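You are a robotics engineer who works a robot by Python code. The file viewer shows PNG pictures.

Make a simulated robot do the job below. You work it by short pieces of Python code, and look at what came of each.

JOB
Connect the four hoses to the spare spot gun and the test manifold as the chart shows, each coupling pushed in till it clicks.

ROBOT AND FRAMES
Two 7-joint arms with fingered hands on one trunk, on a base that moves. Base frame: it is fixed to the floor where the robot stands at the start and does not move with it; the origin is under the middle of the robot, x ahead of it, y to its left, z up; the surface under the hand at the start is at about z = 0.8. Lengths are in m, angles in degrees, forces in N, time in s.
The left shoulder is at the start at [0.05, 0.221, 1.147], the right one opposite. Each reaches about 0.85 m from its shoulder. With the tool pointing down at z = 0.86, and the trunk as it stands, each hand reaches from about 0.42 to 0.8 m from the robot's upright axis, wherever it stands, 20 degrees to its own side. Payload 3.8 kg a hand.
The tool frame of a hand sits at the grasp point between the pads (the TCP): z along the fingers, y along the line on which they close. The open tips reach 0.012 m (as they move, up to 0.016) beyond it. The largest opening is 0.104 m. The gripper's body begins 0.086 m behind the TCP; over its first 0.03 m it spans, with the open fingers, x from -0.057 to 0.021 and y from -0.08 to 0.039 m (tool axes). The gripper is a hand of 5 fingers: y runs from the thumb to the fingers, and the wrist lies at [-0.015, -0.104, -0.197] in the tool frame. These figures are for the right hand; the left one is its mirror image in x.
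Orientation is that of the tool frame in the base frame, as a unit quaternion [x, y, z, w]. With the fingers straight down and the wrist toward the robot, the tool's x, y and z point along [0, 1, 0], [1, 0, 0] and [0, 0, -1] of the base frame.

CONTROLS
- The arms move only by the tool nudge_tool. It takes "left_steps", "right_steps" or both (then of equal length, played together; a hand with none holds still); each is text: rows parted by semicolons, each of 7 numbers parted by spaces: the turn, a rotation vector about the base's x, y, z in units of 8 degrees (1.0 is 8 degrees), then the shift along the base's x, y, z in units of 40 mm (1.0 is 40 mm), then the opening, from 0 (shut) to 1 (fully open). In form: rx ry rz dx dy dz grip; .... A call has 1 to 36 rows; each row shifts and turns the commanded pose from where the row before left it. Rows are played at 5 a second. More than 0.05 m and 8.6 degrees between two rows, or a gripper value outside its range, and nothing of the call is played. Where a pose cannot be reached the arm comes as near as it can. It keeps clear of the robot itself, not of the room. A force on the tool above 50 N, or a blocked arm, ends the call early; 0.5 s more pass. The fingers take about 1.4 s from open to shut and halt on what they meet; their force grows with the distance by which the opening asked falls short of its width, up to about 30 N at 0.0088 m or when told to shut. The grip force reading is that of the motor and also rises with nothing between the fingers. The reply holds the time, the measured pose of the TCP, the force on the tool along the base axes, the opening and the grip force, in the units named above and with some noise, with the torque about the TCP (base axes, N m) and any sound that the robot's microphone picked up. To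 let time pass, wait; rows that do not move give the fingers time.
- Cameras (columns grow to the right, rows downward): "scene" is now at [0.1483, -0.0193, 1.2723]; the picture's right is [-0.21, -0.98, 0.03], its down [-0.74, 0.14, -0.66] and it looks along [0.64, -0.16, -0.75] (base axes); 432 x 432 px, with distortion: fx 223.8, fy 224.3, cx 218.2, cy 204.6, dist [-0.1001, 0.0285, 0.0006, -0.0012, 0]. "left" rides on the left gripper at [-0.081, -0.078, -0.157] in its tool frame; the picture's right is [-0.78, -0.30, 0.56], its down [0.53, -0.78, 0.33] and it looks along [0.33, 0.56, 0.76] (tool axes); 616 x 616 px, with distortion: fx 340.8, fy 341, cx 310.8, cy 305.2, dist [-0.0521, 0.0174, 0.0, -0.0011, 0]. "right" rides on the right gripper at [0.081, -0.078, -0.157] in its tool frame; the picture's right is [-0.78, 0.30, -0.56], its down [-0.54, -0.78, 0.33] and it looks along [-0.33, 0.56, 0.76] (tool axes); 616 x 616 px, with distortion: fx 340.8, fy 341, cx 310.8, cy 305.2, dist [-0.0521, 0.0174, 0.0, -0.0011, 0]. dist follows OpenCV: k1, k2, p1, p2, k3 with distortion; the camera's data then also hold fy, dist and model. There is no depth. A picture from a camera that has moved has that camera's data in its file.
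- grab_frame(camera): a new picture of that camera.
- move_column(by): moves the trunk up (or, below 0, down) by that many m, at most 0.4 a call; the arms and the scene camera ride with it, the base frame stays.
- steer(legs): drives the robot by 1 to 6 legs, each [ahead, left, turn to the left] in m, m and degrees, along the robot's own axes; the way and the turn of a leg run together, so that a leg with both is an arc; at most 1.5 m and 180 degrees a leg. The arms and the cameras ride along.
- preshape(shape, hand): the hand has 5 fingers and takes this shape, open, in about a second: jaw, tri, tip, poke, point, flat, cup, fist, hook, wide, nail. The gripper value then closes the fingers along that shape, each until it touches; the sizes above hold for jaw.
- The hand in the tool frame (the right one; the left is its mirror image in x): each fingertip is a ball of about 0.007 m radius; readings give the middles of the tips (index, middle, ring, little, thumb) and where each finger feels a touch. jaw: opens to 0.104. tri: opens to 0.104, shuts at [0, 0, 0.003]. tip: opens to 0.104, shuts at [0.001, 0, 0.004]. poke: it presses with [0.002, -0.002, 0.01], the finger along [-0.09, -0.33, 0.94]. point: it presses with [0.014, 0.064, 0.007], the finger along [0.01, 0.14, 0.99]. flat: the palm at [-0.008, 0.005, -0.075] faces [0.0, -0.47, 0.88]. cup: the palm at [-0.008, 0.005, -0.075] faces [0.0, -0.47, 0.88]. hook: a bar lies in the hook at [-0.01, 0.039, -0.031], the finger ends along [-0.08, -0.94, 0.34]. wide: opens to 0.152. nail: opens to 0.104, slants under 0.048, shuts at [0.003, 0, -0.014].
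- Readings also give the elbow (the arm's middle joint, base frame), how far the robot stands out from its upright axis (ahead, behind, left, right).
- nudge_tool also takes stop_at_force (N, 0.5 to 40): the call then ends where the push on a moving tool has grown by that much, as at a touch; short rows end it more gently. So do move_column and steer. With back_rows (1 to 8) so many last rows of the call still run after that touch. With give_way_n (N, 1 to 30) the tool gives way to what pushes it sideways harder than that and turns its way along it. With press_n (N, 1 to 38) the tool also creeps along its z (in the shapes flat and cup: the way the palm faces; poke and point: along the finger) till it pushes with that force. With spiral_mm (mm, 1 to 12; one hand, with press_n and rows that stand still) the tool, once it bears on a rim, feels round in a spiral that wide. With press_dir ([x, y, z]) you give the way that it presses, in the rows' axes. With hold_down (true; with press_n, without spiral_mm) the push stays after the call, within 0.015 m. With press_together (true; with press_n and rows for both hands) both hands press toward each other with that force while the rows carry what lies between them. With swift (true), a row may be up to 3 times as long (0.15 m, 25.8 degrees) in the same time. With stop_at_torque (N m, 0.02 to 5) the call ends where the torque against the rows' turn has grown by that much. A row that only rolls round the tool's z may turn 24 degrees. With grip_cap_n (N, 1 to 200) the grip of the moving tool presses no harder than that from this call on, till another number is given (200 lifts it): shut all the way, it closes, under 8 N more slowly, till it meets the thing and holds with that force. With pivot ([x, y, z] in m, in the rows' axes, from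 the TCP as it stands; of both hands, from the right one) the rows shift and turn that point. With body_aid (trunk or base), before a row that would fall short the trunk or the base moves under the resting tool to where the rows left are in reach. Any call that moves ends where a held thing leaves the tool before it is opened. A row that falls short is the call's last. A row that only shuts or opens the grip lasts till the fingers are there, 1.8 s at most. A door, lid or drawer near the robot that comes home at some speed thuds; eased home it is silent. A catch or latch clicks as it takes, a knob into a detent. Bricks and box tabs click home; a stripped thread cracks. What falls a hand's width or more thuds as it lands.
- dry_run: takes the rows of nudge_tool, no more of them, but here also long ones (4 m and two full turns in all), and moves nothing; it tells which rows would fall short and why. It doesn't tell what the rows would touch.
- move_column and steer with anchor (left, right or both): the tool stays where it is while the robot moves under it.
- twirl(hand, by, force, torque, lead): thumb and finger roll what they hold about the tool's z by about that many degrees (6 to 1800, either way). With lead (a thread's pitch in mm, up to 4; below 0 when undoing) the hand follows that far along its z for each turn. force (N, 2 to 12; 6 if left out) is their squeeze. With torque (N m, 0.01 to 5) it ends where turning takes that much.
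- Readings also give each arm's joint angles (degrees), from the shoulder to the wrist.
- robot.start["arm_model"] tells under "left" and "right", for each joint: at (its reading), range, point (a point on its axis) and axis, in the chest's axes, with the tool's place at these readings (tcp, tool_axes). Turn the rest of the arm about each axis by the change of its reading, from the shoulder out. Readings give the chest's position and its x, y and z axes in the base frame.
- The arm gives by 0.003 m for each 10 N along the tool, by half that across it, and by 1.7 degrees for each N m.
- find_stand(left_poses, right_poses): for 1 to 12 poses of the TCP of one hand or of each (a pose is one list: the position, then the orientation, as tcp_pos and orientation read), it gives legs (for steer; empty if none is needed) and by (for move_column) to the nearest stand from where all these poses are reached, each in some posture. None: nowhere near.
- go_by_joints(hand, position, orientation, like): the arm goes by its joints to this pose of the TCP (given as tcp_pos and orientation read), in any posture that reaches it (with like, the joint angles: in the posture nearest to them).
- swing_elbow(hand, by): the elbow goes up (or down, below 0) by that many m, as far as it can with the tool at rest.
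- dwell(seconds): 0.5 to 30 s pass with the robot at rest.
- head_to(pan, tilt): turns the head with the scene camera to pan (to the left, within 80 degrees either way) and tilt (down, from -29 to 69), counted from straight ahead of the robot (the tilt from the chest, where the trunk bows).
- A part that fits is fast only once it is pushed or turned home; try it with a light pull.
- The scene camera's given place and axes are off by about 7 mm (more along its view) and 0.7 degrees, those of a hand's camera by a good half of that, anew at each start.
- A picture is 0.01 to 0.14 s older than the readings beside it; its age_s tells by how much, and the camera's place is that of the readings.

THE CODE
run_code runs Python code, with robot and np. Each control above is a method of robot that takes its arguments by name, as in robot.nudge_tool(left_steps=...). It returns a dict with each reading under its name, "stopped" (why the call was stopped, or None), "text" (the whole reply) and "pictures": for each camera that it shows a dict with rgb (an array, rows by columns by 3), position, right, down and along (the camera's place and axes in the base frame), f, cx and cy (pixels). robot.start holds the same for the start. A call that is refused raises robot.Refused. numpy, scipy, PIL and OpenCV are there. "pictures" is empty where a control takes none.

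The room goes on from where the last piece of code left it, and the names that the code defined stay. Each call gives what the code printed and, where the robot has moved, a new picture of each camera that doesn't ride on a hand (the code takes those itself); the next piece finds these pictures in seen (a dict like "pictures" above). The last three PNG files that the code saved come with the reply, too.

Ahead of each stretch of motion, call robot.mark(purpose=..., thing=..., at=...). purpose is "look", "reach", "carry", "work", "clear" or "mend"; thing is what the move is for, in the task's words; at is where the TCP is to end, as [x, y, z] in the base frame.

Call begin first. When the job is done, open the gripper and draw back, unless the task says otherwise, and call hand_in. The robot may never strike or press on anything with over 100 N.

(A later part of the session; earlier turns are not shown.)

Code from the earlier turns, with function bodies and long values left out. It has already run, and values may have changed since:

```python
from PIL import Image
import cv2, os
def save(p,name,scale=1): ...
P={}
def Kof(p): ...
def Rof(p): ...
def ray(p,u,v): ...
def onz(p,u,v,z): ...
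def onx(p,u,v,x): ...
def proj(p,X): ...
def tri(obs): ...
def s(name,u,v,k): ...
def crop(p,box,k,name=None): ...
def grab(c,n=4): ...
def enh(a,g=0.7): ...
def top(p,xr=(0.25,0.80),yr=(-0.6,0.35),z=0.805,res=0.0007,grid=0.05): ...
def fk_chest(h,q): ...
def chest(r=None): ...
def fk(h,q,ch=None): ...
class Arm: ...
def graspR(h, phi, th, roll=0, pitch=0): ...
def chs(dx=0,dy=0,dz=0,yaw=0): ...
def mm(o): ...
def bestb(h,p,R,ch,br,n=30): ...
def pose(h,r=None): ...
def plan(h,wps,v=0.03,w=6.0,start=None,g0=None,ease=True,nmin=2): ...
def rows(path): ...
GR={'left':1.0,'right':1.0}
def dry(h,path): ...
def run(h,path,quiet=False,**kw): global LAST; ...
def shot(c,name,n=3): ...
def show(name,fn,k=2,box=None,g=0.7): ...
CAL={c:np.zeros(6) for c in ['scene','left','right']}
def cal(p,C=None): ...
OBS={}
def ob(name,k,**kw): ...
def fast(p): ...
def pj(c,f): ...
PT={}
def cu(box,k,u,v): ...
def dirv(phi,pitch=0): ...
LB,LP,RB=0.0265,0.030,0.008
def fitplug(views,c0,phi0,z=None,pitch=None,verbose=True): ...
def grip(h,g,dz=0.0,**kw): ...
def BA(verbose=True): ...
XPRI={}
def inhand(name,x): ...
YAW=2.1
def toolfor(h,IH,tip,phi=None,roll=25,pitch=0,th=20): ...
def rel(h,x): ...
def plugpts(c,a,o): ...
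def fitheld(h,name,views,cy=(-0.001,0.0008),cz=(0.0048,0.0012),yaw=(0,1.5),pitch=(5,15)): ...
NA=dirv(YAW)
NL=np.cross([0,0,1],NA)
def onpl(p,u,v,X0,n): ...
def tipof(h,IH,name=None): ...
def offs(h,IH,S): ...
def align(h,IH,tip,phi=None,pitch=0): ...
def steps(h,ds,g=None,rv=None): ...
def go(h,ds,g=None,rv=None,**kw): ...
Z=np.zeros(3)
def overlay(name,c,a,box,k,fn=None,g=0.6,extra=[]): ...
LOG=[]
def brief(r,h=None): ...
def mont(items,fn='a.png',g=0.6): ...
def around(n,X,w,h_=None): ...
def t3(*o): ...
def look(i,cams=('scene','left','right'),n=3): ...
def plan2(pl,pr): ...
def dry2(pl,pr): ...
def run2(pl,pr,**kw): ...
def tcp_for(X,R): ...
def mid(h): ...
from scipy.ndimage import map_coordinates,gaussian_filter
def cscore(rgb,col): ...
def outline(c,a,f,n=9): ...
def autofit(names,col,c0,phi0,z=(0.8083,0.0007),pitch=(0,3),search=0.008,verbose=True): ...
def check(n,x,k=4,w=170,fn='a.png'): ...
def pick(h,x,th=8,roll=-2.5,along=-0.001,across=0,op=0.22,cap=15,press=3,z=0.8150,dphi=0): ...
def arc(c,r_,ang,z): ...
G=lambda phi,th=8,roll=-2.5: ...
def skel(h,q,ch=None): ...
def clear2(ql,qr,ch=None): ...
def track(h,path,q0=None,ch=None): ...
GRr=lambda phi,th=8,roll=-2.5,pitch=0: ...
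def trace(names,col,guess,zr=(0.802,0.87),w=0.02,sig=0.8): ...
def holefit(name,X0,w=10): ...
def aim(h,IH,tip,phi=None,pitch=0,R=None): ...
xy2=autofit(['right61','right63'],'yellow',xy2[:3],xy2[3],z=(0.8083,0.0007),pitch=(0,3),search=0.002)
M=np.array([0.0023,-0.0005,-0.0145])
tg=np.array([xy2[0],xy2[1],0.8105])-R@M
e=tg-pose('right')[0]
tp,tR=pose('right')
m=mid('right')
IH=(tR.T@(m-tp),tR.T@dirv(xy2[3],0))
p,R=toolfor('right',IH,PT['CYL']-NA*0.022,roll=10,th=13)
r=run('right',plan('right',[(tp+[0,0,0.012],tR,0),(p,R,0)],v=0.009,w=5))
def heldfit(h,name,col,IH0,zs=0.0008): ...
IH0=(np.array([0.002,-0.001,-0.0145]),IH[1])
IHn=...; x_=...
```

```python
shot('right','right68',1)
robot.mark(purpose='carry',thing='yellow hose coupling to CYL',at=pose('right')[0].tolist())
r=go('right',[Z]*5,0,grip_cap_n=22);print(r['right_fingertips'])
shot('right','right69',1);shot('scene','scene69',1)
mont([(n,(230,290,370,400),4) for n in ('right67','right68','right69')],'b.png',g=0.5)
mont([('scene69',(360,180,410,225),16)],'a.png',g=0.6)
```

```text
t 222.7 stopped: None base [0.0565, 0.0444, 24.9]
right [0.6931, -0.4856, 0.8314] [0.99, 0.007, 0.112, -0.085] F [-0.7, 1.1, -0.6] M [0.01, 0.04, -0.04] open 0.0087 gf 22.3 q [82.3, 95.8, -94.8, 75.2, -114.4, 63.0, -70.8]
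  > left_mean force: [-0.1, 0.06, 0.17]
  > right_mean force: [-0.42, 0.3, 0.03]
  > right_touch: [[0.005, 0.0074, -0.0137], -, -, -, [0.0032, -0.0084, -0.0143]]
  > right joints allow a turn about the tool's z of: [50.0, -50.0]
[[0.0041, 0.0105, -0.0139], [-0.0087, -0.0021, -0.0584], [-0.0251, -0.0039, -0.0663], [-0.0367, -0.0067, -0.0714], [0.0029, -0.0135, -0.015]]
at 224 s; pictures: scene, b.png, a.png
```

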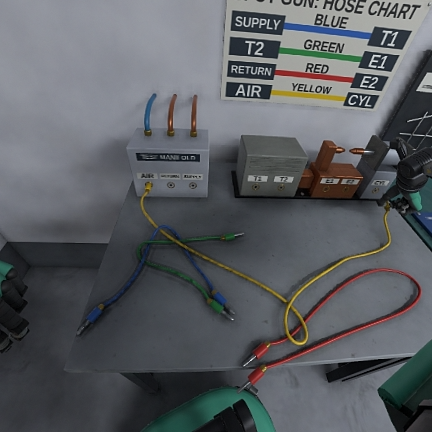

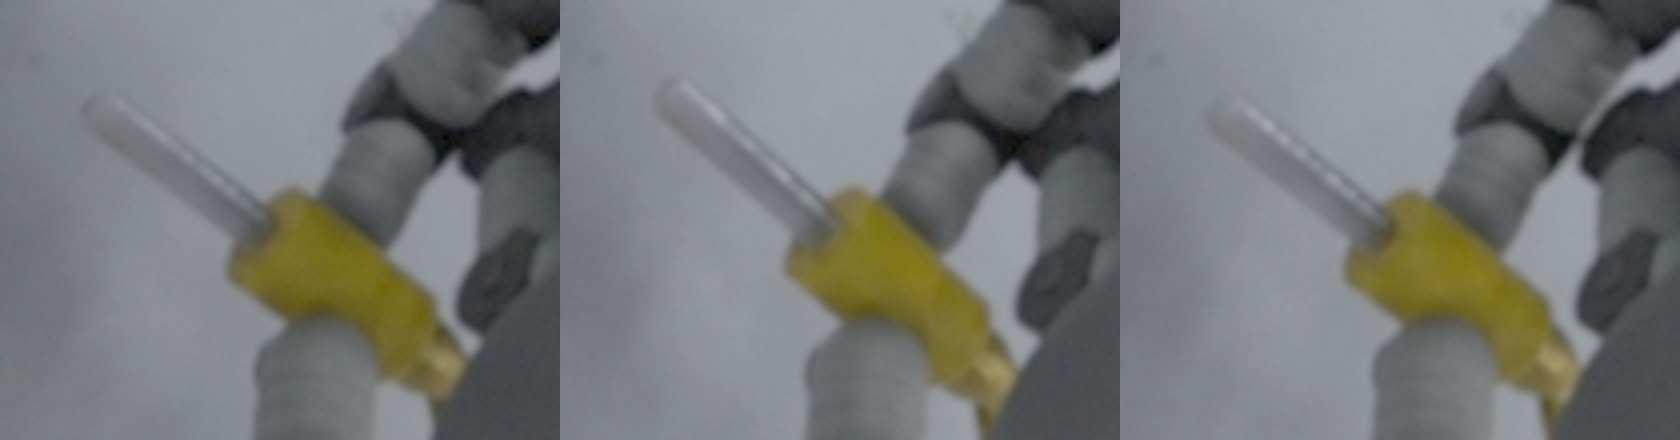

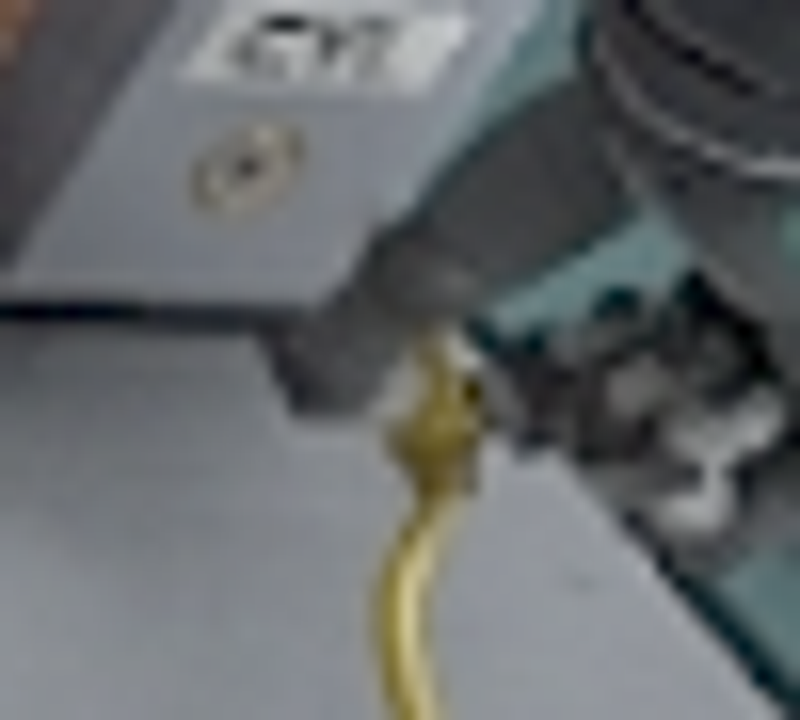

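```python
R=GRr(YAW+1,25,-2);M=np.array([0.0035,-0.0015,-0.0145])
tg=np.array([*(PT['CYL']-NA*0.062)[:2],0.8095])-R@M
robot.mark(purpose='mend',thing='yellow hose coupling, level it on the table',at=tg.tolist())
r=run('right',plan('right',[(tg,R,0)],v=0.008,w=3.5))
r=robot.nudge_tool(right_steps=steps('right',[Z,Z],0),press_n=3,press_dir=[0,0,-1]);brief(r,'right');print(r['right_fingertips'],mid('right'))
shot('right','right70',1)
def pinfit(h,name,c,psi,l0,span=20,col=None):
    """lean (deg) of a held coupling with known centre and yaw, from the pin's two silhouette edges"""
    p=cal(P[name]);tp,tR=P[name]['tool'];sx=1 if h=='right' else -1
    g=gaussian_filter(np.log(p['rgb'].astype(float).mean(-1)+10),0.7);cam=tR.T@(p['position']-tp)
    L=np.arange(l0-span,l0+span+.01,0.25);ps=np.radians(psi);lr=np.radians(L)
    A=np.stack([sx*np.cos(ps)*np.cos(lr),np.full_like(lr,np.sin(ps)),np.cos(ps)*np.sin(lr)],1)
    s_=LB/2+np.linspace(0.008,0.026,14);X=c+A[:,None]*s_[None,:,None]
    n=np.cross(A[:,None],X-cam);n/=np.linalg.norm(n,axis=-1,keepdims=True)
    def smp(o):
        uv=proj(p,tp+(X+o*n).reshape(-1,3)@tR.T);return map_coordinates(g,[uv[:,1],uv[:,0]],order=1).reshape(X.shape[:2])
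    r_=0.0034;d=0.0006
    e1=(smp(r_+d)-smp(r_-d)).mean(1);e2=(smp(-r_-d)-smp(-r_+d)).mean(1)
    o1=np.abs((smp(r_+3*d)-smp(r_+d)).mean(1));o2=np.abs((smp(-r_-3*d)-smp(-r_-d)).mean(1))
    sc=np.sqrt(np.abs(e1))+np.sqrt(np.abs(e2))-0.7*(np.sqrt(o1+0.01)+np.sqrt(o2+0.01));sc=gaussian_filter(sc,2);i=sc.argmax()
    return L[i],(np.array(c),A[i]),sc[i]
import time
ims=[]
for n in ('right65','right66','right67','right69','right70'):
    t0=time.time();l,IHn,sc=pinfit('right',n,np.array([0.002,-0.001,-0.014]),2,10,25);print(n,l,round(sc,2),round(time.time()-t0,3))
    tp,tR=P[n]['tool'];ims.append(overlay(n,tp+tR@IHn[0],tR@IHn[1],(225,295,345,395),3))
im=Image.new('RGB',(1800,300))
for i,k in enumerate(ims): im.paste(k,(360*i,0))
im.save('a.png');mont([('right70',(180,260,400,440),5)],'b.png',g=0.5)
```

```text
t 225.1 stopped: None base [0.0565, 0.0444, 24.9]
right [0.6981, -0.4857, 0.7962] [0.976, 0.032, 0.216, 0.009] F [0.0, 0.2, 1.8] M [0.03, 0.1, -0.05] open 0.0086 gf 21.7 q [75.8, 96.0, -100.9, 83.6, -138.5, 53.1, -41.8]
  > right_touch: [[0.0043, 0.0069, -0.0135], -, -, -, [0.0027, -0.0086, -0.0148]]
  > right joints allow a turn about the tool's z of: [90.0, -30.0]
  err mm [-1.6  1.8  1.3] deg [0.2 0.1 0.3]
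t 225.6 stopped: None base [0.0565, 0.0444, 24.9]
right [0.6982, -0.4857, 0.796] [0.976, 0.032, 0.216, 0.009] F [-0.1, 0.5, 4.0] M [0.03, 0.09, -0.05] open 0.0086 gf 22.0 q [75.8, 96.0, -100.9, 83.6, -138.5, 53.2, -41.8]
  > left_mean force: [0.33, -0.15, 0.26]
  > right_mean force: [0.34, 0.24, 3.42]
  > right_touch: [[0.0033, 0.0071, -0.0144], -, -, -, [0.003, -0.0095, -0.0147]]
  > right joints allow a turn about the tool's z of: [90.0, -30.0]
[[0.0038, 0.0117, -0.0135], [-0.0087, -0.0021, -0.0584], [-0.0251, -0.0039, -0.0663], [-0.0367, -0.0067, -0.0714], [0.0037, -0.0133, -0.0162]] [ 0.6953 -0.4846  0.811 ]
right65 10.0 0.66 0.042
right66 0.75 0.49 0.042
right67 -8.0 0.51 0.052
right69 -8.0 0.51 0.05
right70 13.25 0.87 0.048
at 226 s; pictures: scene, a.png, b.png
```

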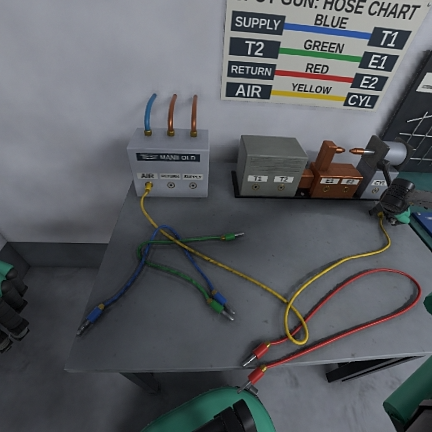

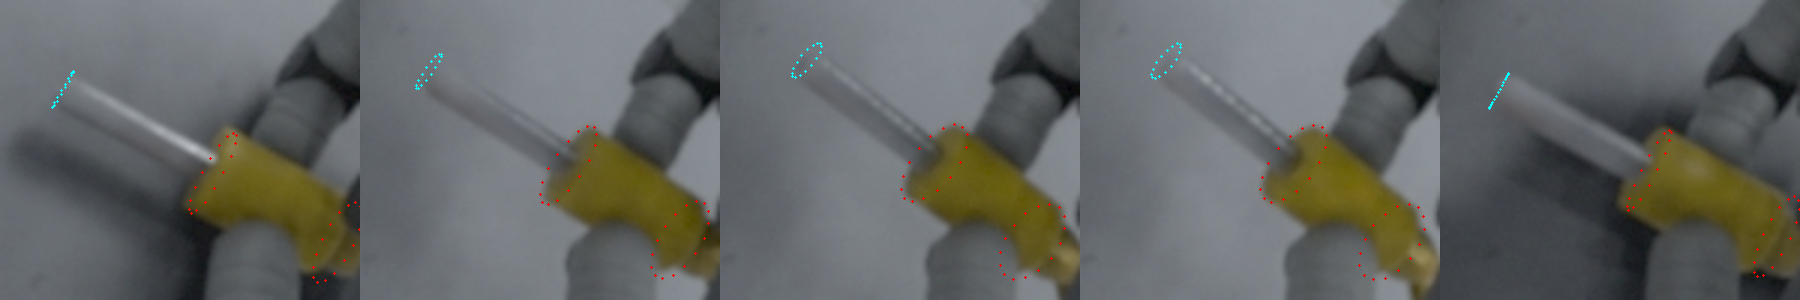

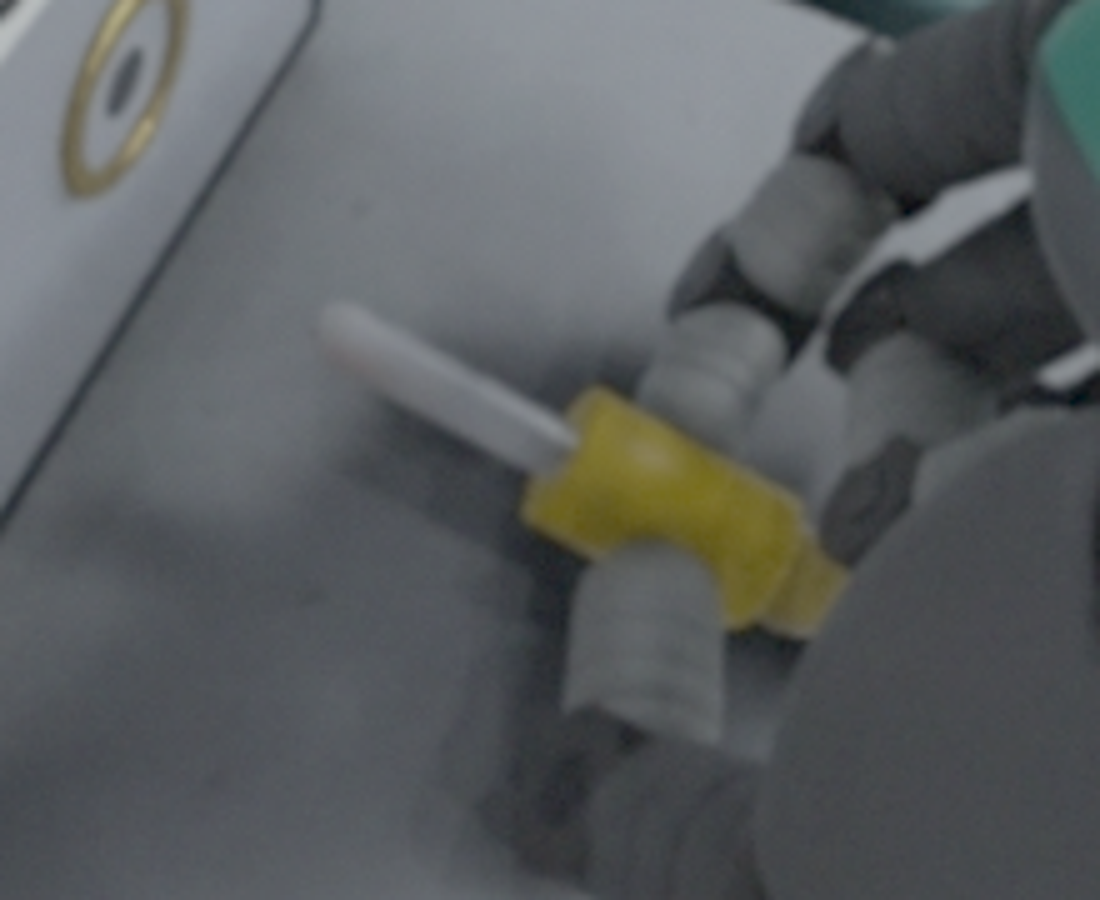

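```python
r=robot.nudge_tool(right_steps=steps('right',[Z]*7,0),press_n=6,press_dir=[0,0,-1]);brief(r,'right');print(r['right_fingertips'],mid('right'))
shot('right','right71',1)
tp,tR=pose('right');c=np.array([0.003,-0.001,-0.0145]);print('centre z',(tp+tR@c)[2])
for psi in (-2,0,2,4,6):
    l,IHn,sc=pinfit('right','right71',c,psi,20,20);a=tR@IHn[1];print(psi,l,round(sc,2),'pitch %.1f yaw %.1f'%(np.degrees(np.arcsin(a[2])),np.degrees(np.arctan2(a[1],a[0]))))
l,IHn,sc=pinfit('right','right71',c,2,20,20)
overlay('right71',tp+tR@IHn[0],tR@IHn[1],(180,250,400,430),5,'a.png');uv=holefit('right71',PT['CYL'],8)
```

```text
t 227.2 stopped: None base [0.0565, 0.0444, 24.9]
right [0.6988, -0.4882, 0.7955] [0.976, 0.032, 0.216, 0.009] F [0.3, -1.0, 4.1] M [0.02, 0.08, -0.03] open 0.0088 gf 22.2 q [75.7, 95.8, -101.0, 83.4, -138.6, 53.0, -41.5]
  > left_mean force: [0.22, 0.04, 0.16]
  > right_mean force: [0.26, -0.49, 4.72]
  > right_touch: [[0.0051, 0.0069, -0.0139], -, -, -, [0.004, -0.0093, -0.0158]]
  > right joints allow a turn about the tool's z of: [90.0, -30.0]
[[0.0022, 0.0115, -0.0138], [-0.0087, -0.0021, -0.0584], [-0.0251, -0.0039, -0.0663], [-0.0367, -0.0067, -0.0714], [0.0038, -0.0131, -0.016]] [ 0.6952 -0.4871  0.8102]
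centre z 0.8098764446381569
-2 10.0 0.56 pitch 14.8 yaw 5.9
0 14.0 0.53 pitch 10.9 yaw 3.7
2 17.75 0.5 pitch 7.2 yaw 1.6
4 21.5 0.49 pitch 3.5 yaw -0.5
6 26.75 0.48 pitch -1.6 yaw -2.7
right71 pred 202.6 272.0 found 202.3 276.4
at 227 s; pictures: scene, a.png
```

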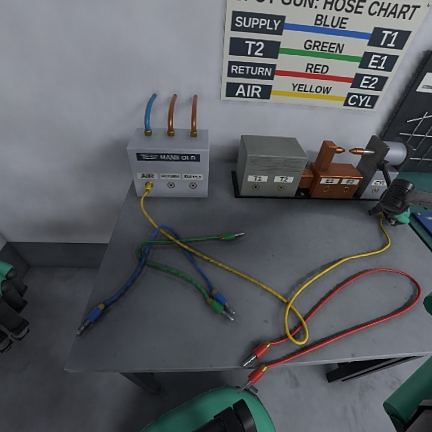

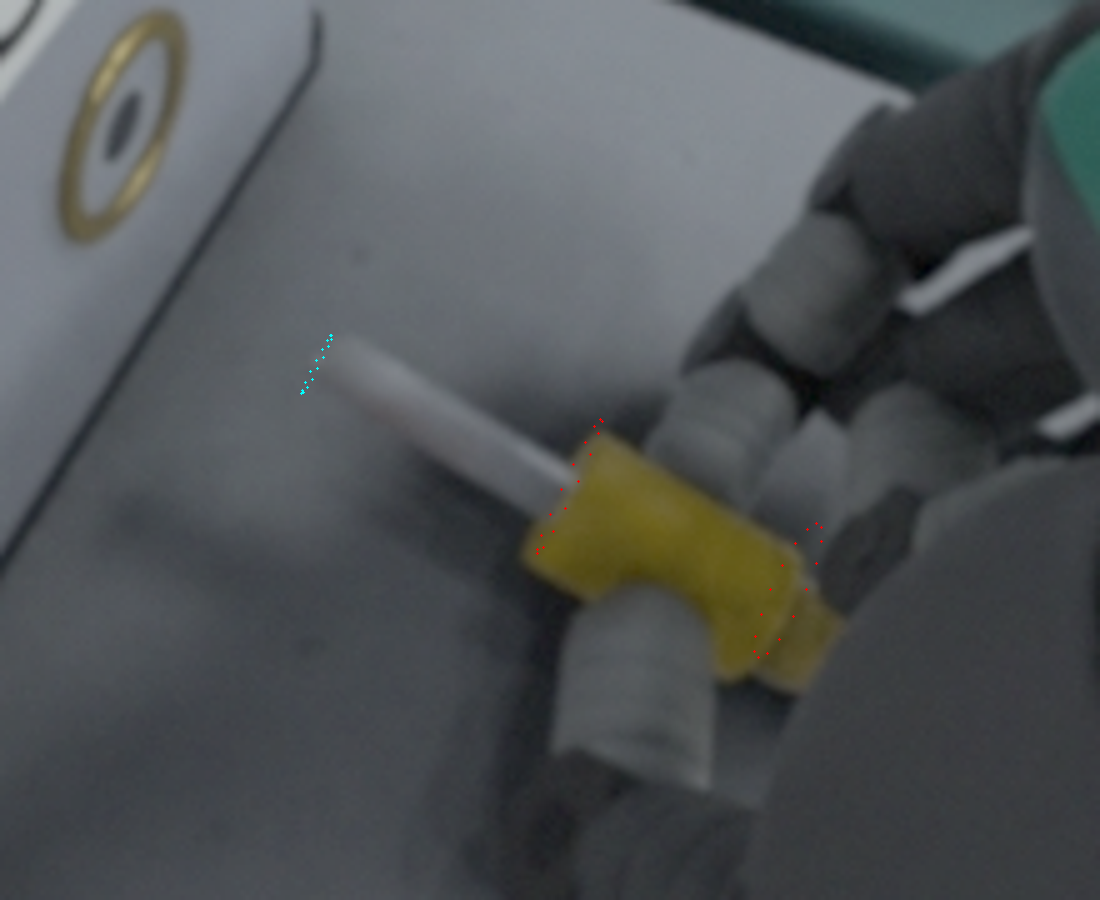

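```python
tp,tR=P['right71']['tool']
x_=autofit(['right71'],'yellow',tp+tR@c,-3,z=(0.8083,0.0003),pitch=(0.5,1),search=0.002);IHt=inhand('right71',x_)
check('right71',x_,k=7,w=140,fn='a.png')
for t in LOG:
    L={l.split(':')[0]:l.split(':',1)[1].strip() for l in t.split('\n') if ':' in l}
    if 25<float(L['time_s'])<58: print(L['time_s'],L['right_tcp_pos'],L['right_contact_force'],L.get('right_mean force'),L['right_opening'],L['right_grasp_force'],L['right_shape'],L.get('right_touch'),[k for k in L if 'stop' in k])
```

```text
auto [ 0.6958 -0.485   0.8083] phi -8.7 pitch 0.7 score 17.1
in hand centre [  2.9  -3.  -12.9] axis [0.8894 0.2084 0.4069] tip [41.4  6.   4.7]
37.0 [0.7096, 0.2417, 0.8557] [0.3, -2.1, 10.0] [-0.47, -0.94, 9.71] 0.0111 4.8 tri [[0.0057, 0.0052, 0.0061], [-0.0079, 0.0074, 0.0052], -, -, [-0.0023, -0.008, 0.0047]] []
42.0 [0.6734, 0.2425, 0.8463] [-0.4, -0.2, -0.2] None 0.0346 0.0 tri None []
43.4 [0.6734, 0.2428, 0.8458] [-0.1, 0.9, -0.5] None 0.0915 0.1 tip None []
47.7 [0.6761, 0.246, 0.8499] [-1.8, 0.4, 0.9] None 0.0018 20.0 tip [[0.0019, 0.0075, 0.0062], -, -, -, [0.001, -0.0011, 0.0047]] []
49.2 [0.6813, 0.2488, 0.8519] [-18.1, -3.3, 1.8] [-12.4, -1.6, 0.88] 0.0016 27.8 tip [[0.0017, 0.0087, 0.0052], -, -, -, [0.001, -0.0004, 0.0051]] []
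50.9 [0.684, 0.2463, 0.8513] [-23.9, -0.8, 2.6] [-22.18, -1.54, 2.92] 0.0016 27.9 tip [[0.0013, 0.0093, 0.0046], -, -, -, [-0.0001, -0.0009, 0.0046]] []
52.9 [0.6964, 0.2468, 0.8546] [-20.7, -1.9, 3.4] [-23.25, -1.46, 2.72] 0.0017 28.1 tip [[0.0005, 0.0092, 0.0054], -, -, -, [-0.0008, -0.001, 0.0039]] []
53.7 [0.6971, 0.2482, 0.8534] [-27.3, -2.6, 2.7] [-24.91, -1.76, 2.46] 0.002 28.5 tip [[-0.0001, 0.0089, 0.0052], -, -, -, [0.0001, -0.0006, 0.0039]] []
55.1 [0.6962, 0.2475, 0.8524] [-15.1, -1.9, 3.6] [-15.45, -1.59, 2.4] 0.0019 28.1 tip [[0.0008, 0.0084, 0.0049], -, -, -, [0.0013, -0.0016, 0.0038]] []
56.4 [0.6927, 0.2465, 0.8518] [6.9, 2.6, 4.3] [5.92, 3.54, 3.87] 0.0015 27.6 tip [[0.0018, 0.0074, 0.0048], -, -, -, [0.001, -0.0012, 0.0046]] []
at 227 s; pictures: a.png
```

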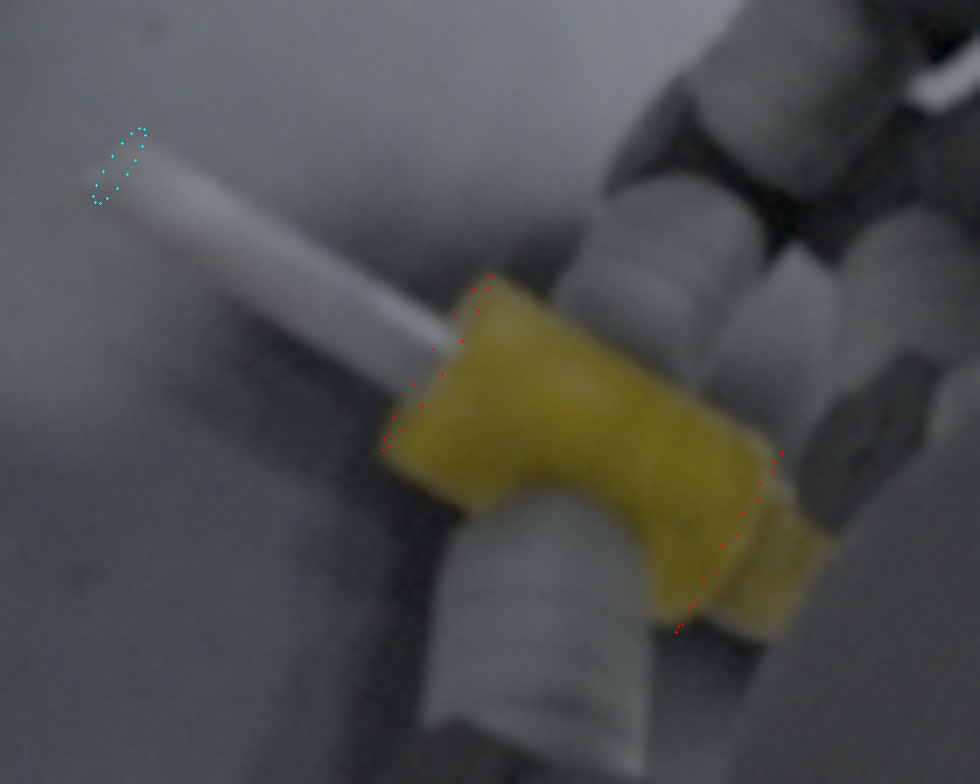

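```python
robot.mark(purpose='mend',thing='yellow hose coupling, three-finger grip',at=[0.69,-0.486,0.835])
r=go('right',[[0,0,0.003]],0.26)
r=run('right',plan('right',[((0.696,-0.487,0.815),GRr(1,20,-2),0.3),((0.688,-0.486,0.838),GRr(-3,11,-2.5),0.4)],v=0.012,w=4))
r=robot.preshape(shape='tri',hand='right');GR['right']=1
r=go('right',[Z],0.24)
look(72,('right','scene'),3)
xy2=autofit(['right72'],'yellow',(0.696,-0.485,0.8083),-5,z=(0.8083,0.0005),pitch=(0,3),search=0.006)
check('right72',xy2,k=6,w=150,fn='a.png');show('right72','b.png',1.6)
```

```text
t 227.9 stopped: None base [0.0565, 0.0444, 24.9]
right [0.6988, -0.4855, 0.7973] [0.976, 0.032, 0.215, 0.008] F [-0.6, 0.7, -0.2] M [0.0, 0.0, -0.03] open 0.0125 gf 0.0 q [75.7, 96.0, -100.8, 83.8, -138.5, 53.3, -41.6]
  > right_touch: [[0.0048, 0.0071, -0.0126], -, -, -, [0.0032, -0.0104, -0.0162]]
  > right joints allow a turn about the tool's z of: [90.0, -30.0]
t 229.5 stopped: None base [0.0565, 0.0444, 24.9]
right [0.6876, -0.486, 0.8352] [0.995, -0.025, 0.096, 0.023] F [0.7, -0.9, 0.7] M [0.01, -0.02, -0.01] open 0.0426 gf 0.1 q [79.4, 92.6, -93.0, 78.6, -127.3, 73.5, -59.1]
  > right joints allow a turn about the tool's z of: [60.0, -70.0]
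  err mm [-0.4  0.  -2.8] deg [ 0.1 -0.1 -0.1]
t 232.8 stopped: None base [0.0565, 0.0444, 24.9]
right [0.6876, -0.4864, 0.835] [0.995, -0.025, 0.097, 0.023] F [-0.3, 0.2, -0.4] M [-0.02, -0.04, -0.03] open 0.024 gf 0.0 q [79.4, 92.6, -93.0, 78.6, -127.4, 73.5, -59.1]
  > left_mean force: [-0.08, -0.12, 0.04]
  > right_mean force: [-0.01, 0.07, 0.09]
  > right joints allow a turn about the tool's z of: [60.0, -70.0]
auto [ 0.6976 -0.4841  0.8084] phi -22.0 pitch 0.7 score 19.4
at 233 s; pictures: scene, a.png, b.png
```

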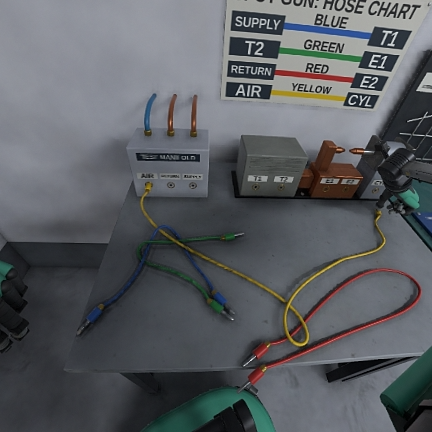

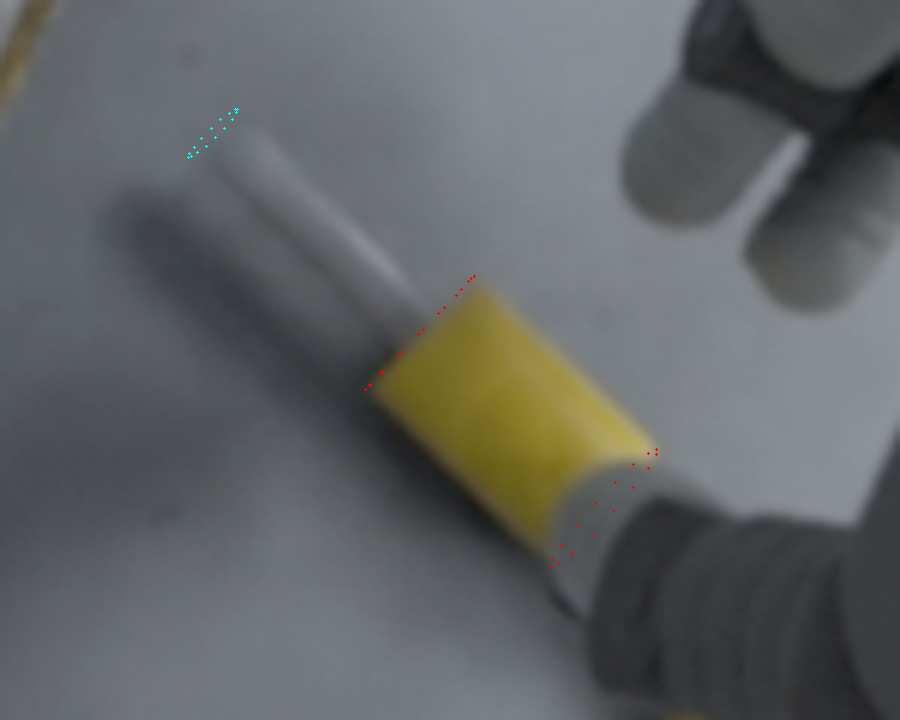

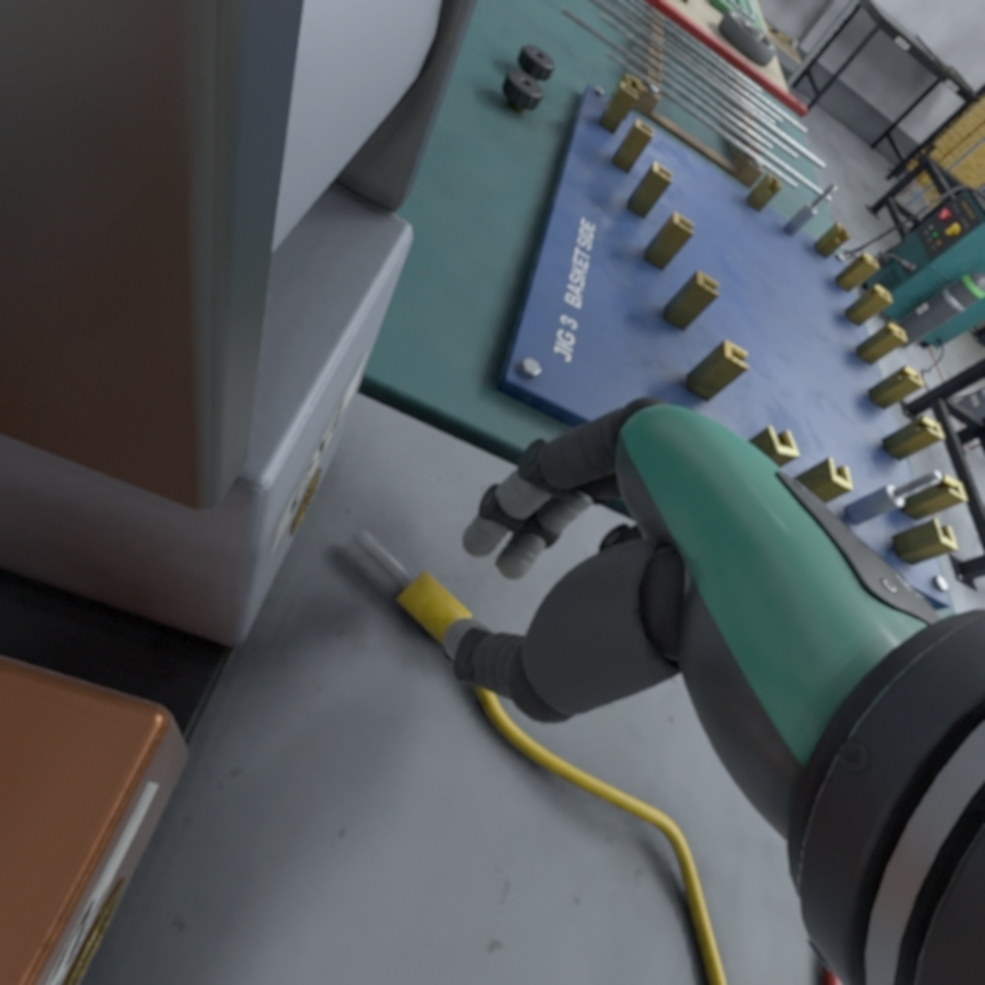

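```python
def linefit(h,name,col,c,psi,l0,span=15,cys=np.arange(-0.003,0.00301,0.00025),mode='lean'):
    """image line of a held coupling -> sideways centre shift and lean (or yaw), the other angle being known"""
    p=cal(P[name]);tp,tR=P[name]['tool'];sx=1 if h=='right' else -1
    u0,v0=proj(p,tp+tR@c)[0].astype(int);x0,y0=u0-110,v0-110;sub=p['rgb'][y0:y0+220,x0:x0+220]
    g=gaussian_filter(np.log(sub.astype(float).mean(-1)+10),0.7);S=cscore(sub,col);S=gaussian_filter(np.clip(S/np.percentile(S[90:130,90:130],90),0,1),0.6)
    cam=tR.T@(p['position']-tp);L=np.arange(-span,span+.01,0.5)
    ps=np.radians(psi+(L*0.6 if mode=='yaw' else 0*L));lr=np.radians(l0+(L if mode=='lean' else 0*L))
    A=np.stack([sx*np.cos(ps)*np.cos(lr),np.sin(ps),np.cos(ps)*np.sin(lr)],1);C=c+np.outer(cys,[0,1,0])
    def edges(s_,r_,d,I,side):
        X=C[:,None,None]+A[None,:,None]*s_[None,None,:,None];n=np.cross(A[None,:,None],X-cam);n/=np.linalg.norm(n,axis=-1,keepdims=True);n*=np.sign(n[...,1:2])*side
        q0=proj(p,tp+(X+r_*n).reshape(-1,3)@tR.T)-[x0,y0];i=len(q0)//2;dq=proj(p,tp+((X+(r_+d)*n).reshape(-1,3)[i:i+1])@tR.T)[0]-[x0,y0]-q0[i]
        f=lambda k:map_coordinates(I,(q0+k*dq).T[::-1],order=1).reshape(X.shape[:3]).mean(-1)
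        return f(1)-f(-1),f(3)-f(1)
    sc=0
    for side in (1,-1):
        e,o=edges(LB/2+np.linspace(0.005,0.025,9),0.0034,0.0006,g,side);sc=sc+np.sqrt(np.abs(e))-0.6*np.sqrt(np.abs(o)+0.01)
    sc=sc-0.8*edges(np.linspace(-0.010,0.010,7),0.0078,0.0007,S,1)[0]-0.5*edges(np.array([0.0095,0.011,-0.011]),0.0078,0.0007,S,-1)[0]
    sc=gaussian_filter(sc,(0.7,1));i,j=np.unravel_index(sc.argmax(),sc.shape)
    print('  line %s: centre y %.1f yaw %.1f lean %.1f score %.2f'%(name,C[i,1]*1e3,np.degrees(ps[j]),np.degrees(lr[j]),sc[i,j]))
    return (C[i],A[j]),np.degrees(ps[j]),np.degrees(lr[j])
def ovl(name,IH,fn=None,k=5,w=(170,130)):
    tp,tR=P[name]['tool'];return overlay(name,tp+tR@IH[0],tR@IH[1],around(name,tp+tR@(IH[0]+IH[1]*0.022),*w),k,fn)
xy=xy2.copy();xy[:2]-=dirv(xy[3])[:2]*0.0008
robot.mark(purpose='reach',thing='yellow hose, free coupling',at=[float(xy[0]),float(xy[1]),0.815])
r=pick('right',xy,th=8,roll=-2.5,along=0.0005,op=0.25,cap=10,dphi=10)
robot.mark(purpose='carry',thing='yellow hose coupling to CYL',at=pose('right')[0].tolist())
r=robot.nudge_tool(right_steps=steps('right',[[0,0,0.0004]]*3,0,[0,0,(YAW+1-xy[3]-10)/3]));brief(r,'right');print(r['right_fingertips'],mid('right'))
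shot('right','right73',1)
tp,tR=pose('right');c=tR.T@(np.array([*mid('right')[:2],0.8085])-tp);c[0]-=0.004;print(c)
t0=time.time();IHt,psi,l=linefit('right','right73','yellow',c,0,8,mode='yaw');print(time.time()-t0);ovl('right73',IHt,'a.png')
```

```text
stop None err [-0.3 -0.2 -0.5] F [0.1, -0.1, -0.2]
t 236.2 stopped: None base [0.0565, 0.0444, 24.9]
right [0.6967, -0.4842, 0.8125] [0.992, -0.101, 0.067, 0.03] F [-0.4, 0.7, 3.9] M [-0.03, 0.0, -0.01] open 0.0108 gf 10.1 q [78.1, 82.9, -93.0, 65.8, -123.3, 78.7, -57.0]
  > left_mean force: [0.04, -0.05, -0.02]
  > right_mean force: [-0.04, -0.14, 1.82]
  > right_touch: [[0.0089, 0.0058, 0.005], [-0.0084, 0.0043, 0.0054], -, -, [0.0007, -0.0111, 0.0036]]
  > right joints allow a turn about the tool's z of: [40.0, -80.0]
tips along/across/up [[10.4, -9.8, 2.0], [-6.3, -11.6, -0.6], [-2.2, 15.7, 0.5]]
t 237.3 stopped: None base [0.0565, 0.0444, 24.9]
right [0.6976, -0.4856, 0.8127] [0.997, 0.03, 0.069, 0.023] F [-0.4, 0.7, 2.5] M [-0.03, -0.02, 0.0] open 0.0108 gf 9.9 q [76.6, 89.4, -93.2, 74.3, -127.0, 69.1, -65.1]
  > right_touch: [[0.0097, 0.0069, 0.0048], [-0.0084, 0.0036, 0.0034], -, -, [-0.0002, -0.0109, 0.0033]]
  > right joints allow a turn about the tool's z of: [50.0, -60.0]
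[[0.0081, 0.0109, 0.0038], [-0.0088, 0.0096, 0.004], [-0.0241, -0.0043, -0.0651], [-0.0365, -0.0067, -0.0693], [0.0014, -0.0157, 0.0026]] [ 0.7026 -0.483   0.8101]
[ 0.0005 -0.0025  0.0047]
  line right73: centre y -3.0 yaw 9.0 lean 8.0 score 1.23
0.0746312141418457
at 237 s; pictures: scene, a.png
```

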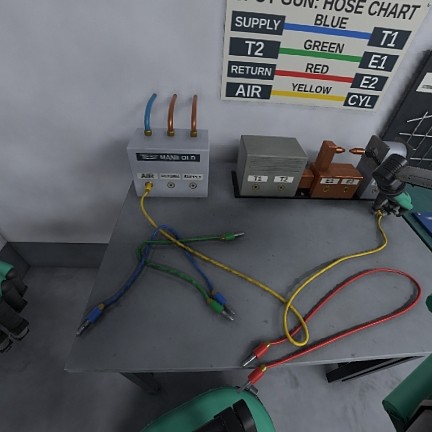

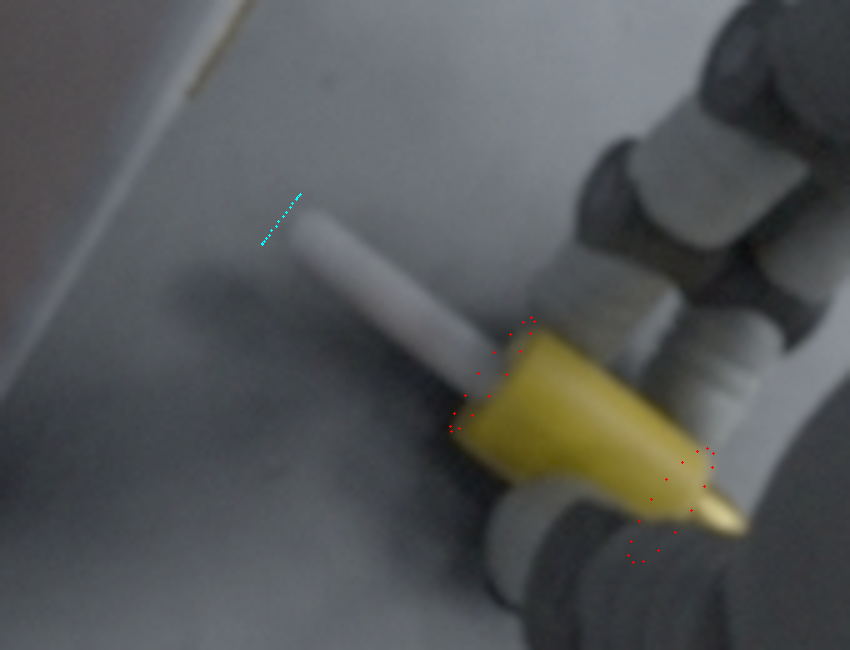

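```python
r=robot.nudge_tool(right_steps=steps('right',[[0,0,0]]*3,0,[0,0,3])+'; '+steps('right',[Z]*2,0),grip_cap_n=14);brief(r,'right');print(r['right_fingertips'],mid('right'))
shot('right','right74',1)
c=np.array([-0.0008,-0.003,0.0045])
IHt,psi,l=linefit('right','right74','yellow',c,9,8,mode='yaw');ovl('right74',IHt,'a.png');offs('right',IHt,'CYL')
```

```text
t 238.5 stopped: None base [0.0565, 0.0444, 24.9]
right [0.6971, -0.483, 0.8129] [0.991, 0.108, 0.072, 0.019] F [0.8, -0.2, 2.7] M [-0.03, 0.04, -0.06] open 0.0099 gf 13.9 q [75.5, 92.8, -93.3, 78.1, -128.5, 62.7, -70.2]
  > left_mean force: [-0.28, 0.46, 0.21]
  > right_mean force: [1.45, -0.28, 2.76]
  > right_touch: [[0.0095, 0.0065, 0.0057], [-0.0095, 0.0055, 0.0062], -, -, [0.0, -0.0116, 0.0031]]
  > right joints allow a turn about the tool's z of: [60.0, -50.0]
[[0.0085, 0.0112, 0.004], [-0.0079, 0.0084, 0.0036], [-0.0253, -0.0037, -0.0653], [-0.0365, -0.0067, -0.0693], [-0.0001, -0.0152, 0.0033]] [ 0.7013 -0.4802  0.8098]
  line right74: centre y -2.7 yaw 6.6 lean 8.0 score 1.52
tip vs socket: along -18.9 left 7.8 up -39.6  yaw 3.5 pitch 0.3
at 239 s; pictures: scene, a.png
```

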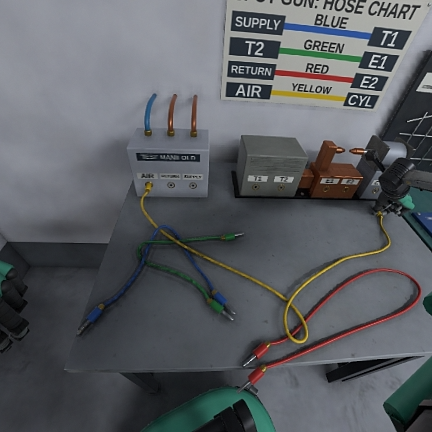

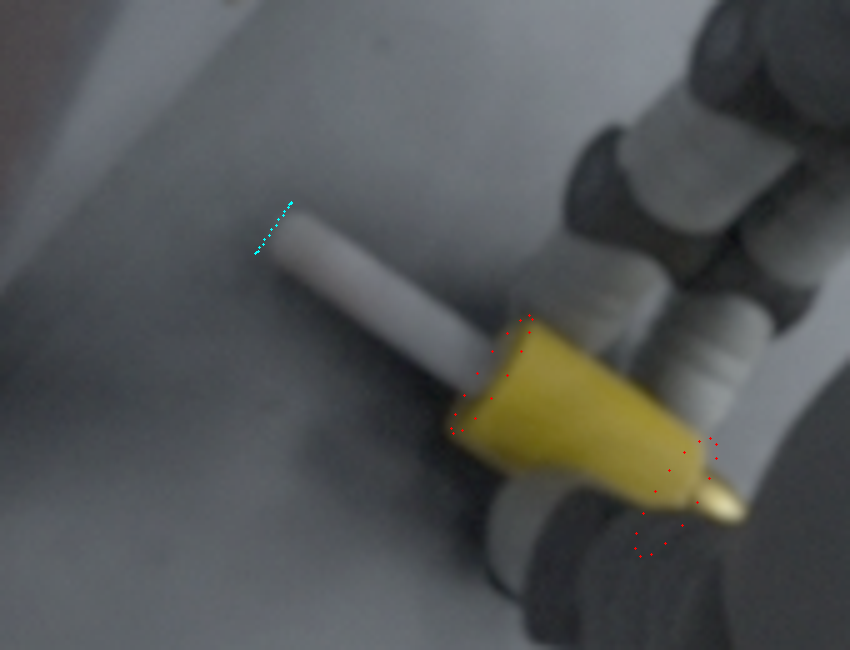

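```python
V=[]
for n in ('right57','right58','right60','right61','right70','right71'):
    uv=holefit(n,PT['CYL']+[0,0.001,-0.001],9);V.append((n,uv))
    if n!='right61': OBS[(n,'CYL')]=(*uv,0.6)
X,res=tri([(cal(P[n]),*uv) for n,uv in V]);print(X,res)
for n,uv in V: print(n,(np.array(uv)-proj(cal(P[n]),X)[0]).round(1),cal(P[n])['position'].round(3))
# same camera, other sockets: is there a common offset?
for n,ks in (('right49',('T1','T2','E1')),('right50',('T1','T2')),('right47',('RETURN','SUPPLY')),('right56',('T2',))):
    for k in ks: holefit(n,PT[k],5)
print(CAL)
```

```text
right57 pred 47.5 48.9 found 49.1 46.9
right58 pred 77.9 154.9 found 77.9 156.8
right60 pred 118.1 107.4 found 123.0 109.8
right61 pred 85.3 208.7 found 84.8 216.8
right70 pred 202.0 275.5 found 202.5 278.7
right71 pred 201.6 274.8 found 202.3 276.4
[ 0.7572 -0.4814  0.8471] [0.0022 0.0003 0.0019 0.0038 0.0005 0.0006]
right57 [ 1.2 -5.2] [ 0.619 -0.413  1.008]
right58 [0.5 0.1] [ 0.54  -0.449  1.006]
right60 [ 4.4 -0.4] [ 0.656 -0.38   0.986]
right61 [-2.   5.9] [ 0.686 -0.363  1.057]
right70 [-1.   0.6] [ 0.701 -0.399  0.976]
right71 [-0.7 -1.1] [ 0.701 -0.399  0.975]
right49 pred 123.0 226.0 found 125.5 226.9
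right49 pred 194.0 152.4 found 190.1 158.2
right49 pred 298.3 49.4 found 295.7 52.1
right50 pred 122.8 226.2 found 126.5 226.8
right50 pred 193.8 152.5 found 191.0 157.0
right47 pred 315.7 223.0 found 316.8 222.1
right47 pred 363.8 218.5 found 364.2 217.7
right56 pred 141.1 382.4 found 159.7 380.7
{'scene': array([-0.0016,  0.0023,  0.0125, -0.0007,  0.0055,  0.0034]), 'left': array([0.001 , 0.0033, 0.0036, 0.0025, 0.0032, 0.0038]), 'right': array([-0.0001, -0.0012, -0.0066,  0.0027,  0.0094, -0.0058])}
at 239 s; pictures: none, as the robot has not moved
```

```python
def rect(name,X0,w=0.02,res=0.0002):
    p=cal(P[name]);s_=np.arange(-w,w+1e-9,res);X=X0-s_[None,:,None]*NL-s_[:,None,None]*np.array([0,0,1.])
    uv=proj(p,X.reshape(-1,3)).reshape(len(s_),len(s_),2).astype(np.float32)
    return cv2.remap(p['rgb'],uv[...,0],uv[...,1],cv2.INTER_CUBIC),X,uv
def holefit(name,X0,w=0.009,verbose=True):
    im,X,uv=rect(name,X0);g=np.log(im.astype(float).mean(-1)+10);yy,xx=np.mgrid[-42:43,-42:43];rr=np.hypot(xx,yy)*0.2
    K=(rr<3.4)/(rr<3.4).sum()-((rr>4.6)&(rr<7.5))/((rr>4.6)&(rr<7.5)).sum()
    S=cv2.filter2D(g,-1,K);n=int(w/0.0002);sub=S[100-n:101+n,100-n:101+n];i,j=np.unravel_index(sub.argmin(),sub.shape);i+=100-n;j+=100-n
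    if verbose: print(name,'left %.1f up %.1f'%((100-j)*0.2,(100-i)*0.2),'contrast %.2f'%-S[i,j],uv[i,j].round(1))
    return uv[i,j].astype(float),-S[i,j],X[i,j]
ims=[]
for n,k in [(n,'CYL') for n in ('right57','right58','right60','right70','right71')]+[('right49','T1'),('right49','T2'),('right47','RETURN'),('right47','SUPPLY'),('left45','T1'),('left45','T2'),('left45','SUPPLY'),('left45','RETURN'),('left46','T1'),('left46','T2'),('left46','E1'),('left43','T1'),('left43','T2')]:
    print(k,end=' ');uv,cn,_=holefit(n,PT[k]);ims.append(rect(n,PT[k])[0])
    if cn>0.12: OBS[(n,k)]=(*uv,0.6)
Image.fromarray(enh(np.vstack([np.hstack(ims[:9]),np.hstack(ims[9:])]))).save('a.png')
```

```text
CYL right57 left 0.0 up -0.4 contrast 1.12 [49.1 46.9]
CYL right58 left 1.6 up -2.2 contrast 1.16 [ 77.9 156.9]
CYL right60 left -1.6 up -3.6 contrast 1.04 [122.3 109.9]
CYL right70 left -1.0 up -3.8 contrast 0.60 [204.5 276.2]
CYL right71 left -1.2 up -3.4 contrast 0.60 [204.3 274.8]
T1 right49 left 0.0 up -3.2 contrast 0.33 [123.8 227.7]
T2 right49 left 5.4 up 2.6 contrast 0.25 [189.6 155. ]
RETURN right47 left -0.2 up 1.2 contrast 0.54 [316.5 222.2]
SUPPLY right47 left 0.4 up 1.6 contrast 0.37 [364.5 217.6]
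T1 left45 left 0.4 up -1.0 contrast 0.97 [190.2 135.2]
T2 left45 left -0.2 up -0.8 contrast 0.92 [239.8  81.4]
SUPPLY left45 left 1.2 up -0.4 contrast 1.24 [ 69.5 270.6]
RETURN left45 left 1.4 up -0.6 contrast 1.27 [ 28.  318.3]
T1 left46 left -0.8 up -0.6 contrast 0.93 [209.  155.5]
T2 left46 left -1.2 up -0.4 contrast 0.83 [254.8 105.1]
E1 left46 left 0.8 up -0.2 contrast 0.42 [336.9  16.8]
T1 left43 left 2.4 up 1.2 contrast 0.74 [ 39.2 329.4]
T2 left43 left 1.8 up 1.2 contrast 0.60 [ 45.3 290.1]
at 239 s; pictures: a.png
```

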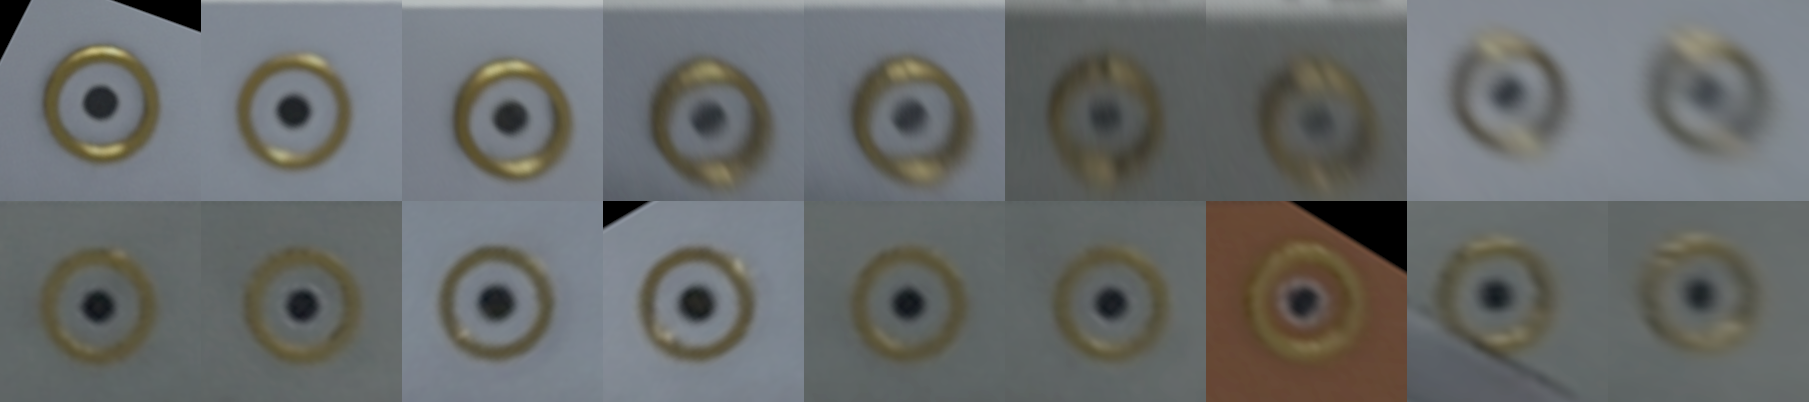

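```python
OBS.pop(('right49','T2'),None);print(XPRI);XPRI.pop('CYL',None)
CAL0={k:v.copy() for k,v in CAL.items()};PT0={k:v.copy() for k,v in PT.items()}
sd=BA()
for k in ('AIR','RETURN','SUPPLY','T1','T2','E1','E2','CYL'): print(k,PT[k].round(4),(sd[k]*1e3).round(1))
for n in ('right57','right58','right60','right70','right71'): holefit(n,PT['CYL'])
IHt,psi,l=linefit('right','right74','yellow',c,7,8,mode='yaw');offs('right',IHt,'CYL');ovl('right74',IHt,'a.png')
```

```text
{'b1b': (array([0.4012, 0.1948, 0.8083]), [0.0012, 0.0012, 0.0008]), 'b2b': (array([0.4052, 0.1604, 0.8083]), [0.0012, 0.0012, 0.0008]), 'g1c': (array([0.646 , 0.0243, 0.8083]), [0.05, 0.05, 0.002]), 'g2c': (array([ 0.5912, -0.0031,  0.8083]), [0.05, 0.05, 0.002]), 'b1c': (array([0.3448, 0.1943, 0.8083]), [0.05, 0.05, 0.0007]), 'b2c': (array([0.3689, 0.1604, 0.8083]), [0.05, 0.05, 0.0007]), 'r1c': (array([0.3963, 0.0001, 0.8083]), [0.05, 0.05, 0.0007]), 'CYL': (array([ 0.7586, -0.4834,  0.848 ]), [0.001, 0.001, 0.001])}
scene [-2.   1.9 12.3] [-0.08  0.37  0.25] sd [1.7 2.2 0.8]
left [-0.4  2.7  4. ] [0.15 0.33 0.33] sd [0.7 0.8 0.6]
right [-0.2 -2.1 -6.8] [ 0.    0.58 -0.26] sd [0.4 0.5 0.5]
rms px 1.05 worst [(('fix', 6), [5.1, 4.5]), (('fix', 7), [-1.6, 2.9]), (('right57', 'CYL'), [0.2, 3.2])]
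AIR [0.7336 0.2468 0.8474] [1.  0.4 1.4]
RETURN [0.735  0.1816 0.8484] [0.5 0.4 0.7]
SUPPLY [0.7373 0.1164 0.8483] [0.4 0.4 0.7]
T1 [ 0.7433 -0.073   0.8487] [0.4 0.4 0.7]
T2 [ 0.747  -0.153   0.8483] [0.6 0.6 0.8]
E1 [ 0.7517 -0.3029  0.8482] [1. 1. 1.]
E2 [ 0.7535 -0.3725  0.849 ] [1.3 1.6 1.9]
CYL [ 0.7574 -0.4829  0.848 ] [0.4 0.4 0.7]
right57 left -0.4 up 1.4 contrast 1.11 [49. 47.]
right58 left 0.8 up -0.8 contrast 1.15 [ 77.8 156.8]
right60 left -1.2 up -1.2 contrast 1.02 [122.5 109.9]
right70 left 0.2 up 0.0 contrast 0.58 [204.5 276.1]
right71 left 0.0 up 0.2 contrast 0.58 [204.3 274.9]
  line right74: centre y -2.2 yaw 6.4 lean 8.0 score 1.52
tip vs socket: along -17.6 left 6.8 up -39.5  yaw 3.7 pitch 0.3
at 239 s; pictures: a.png
```

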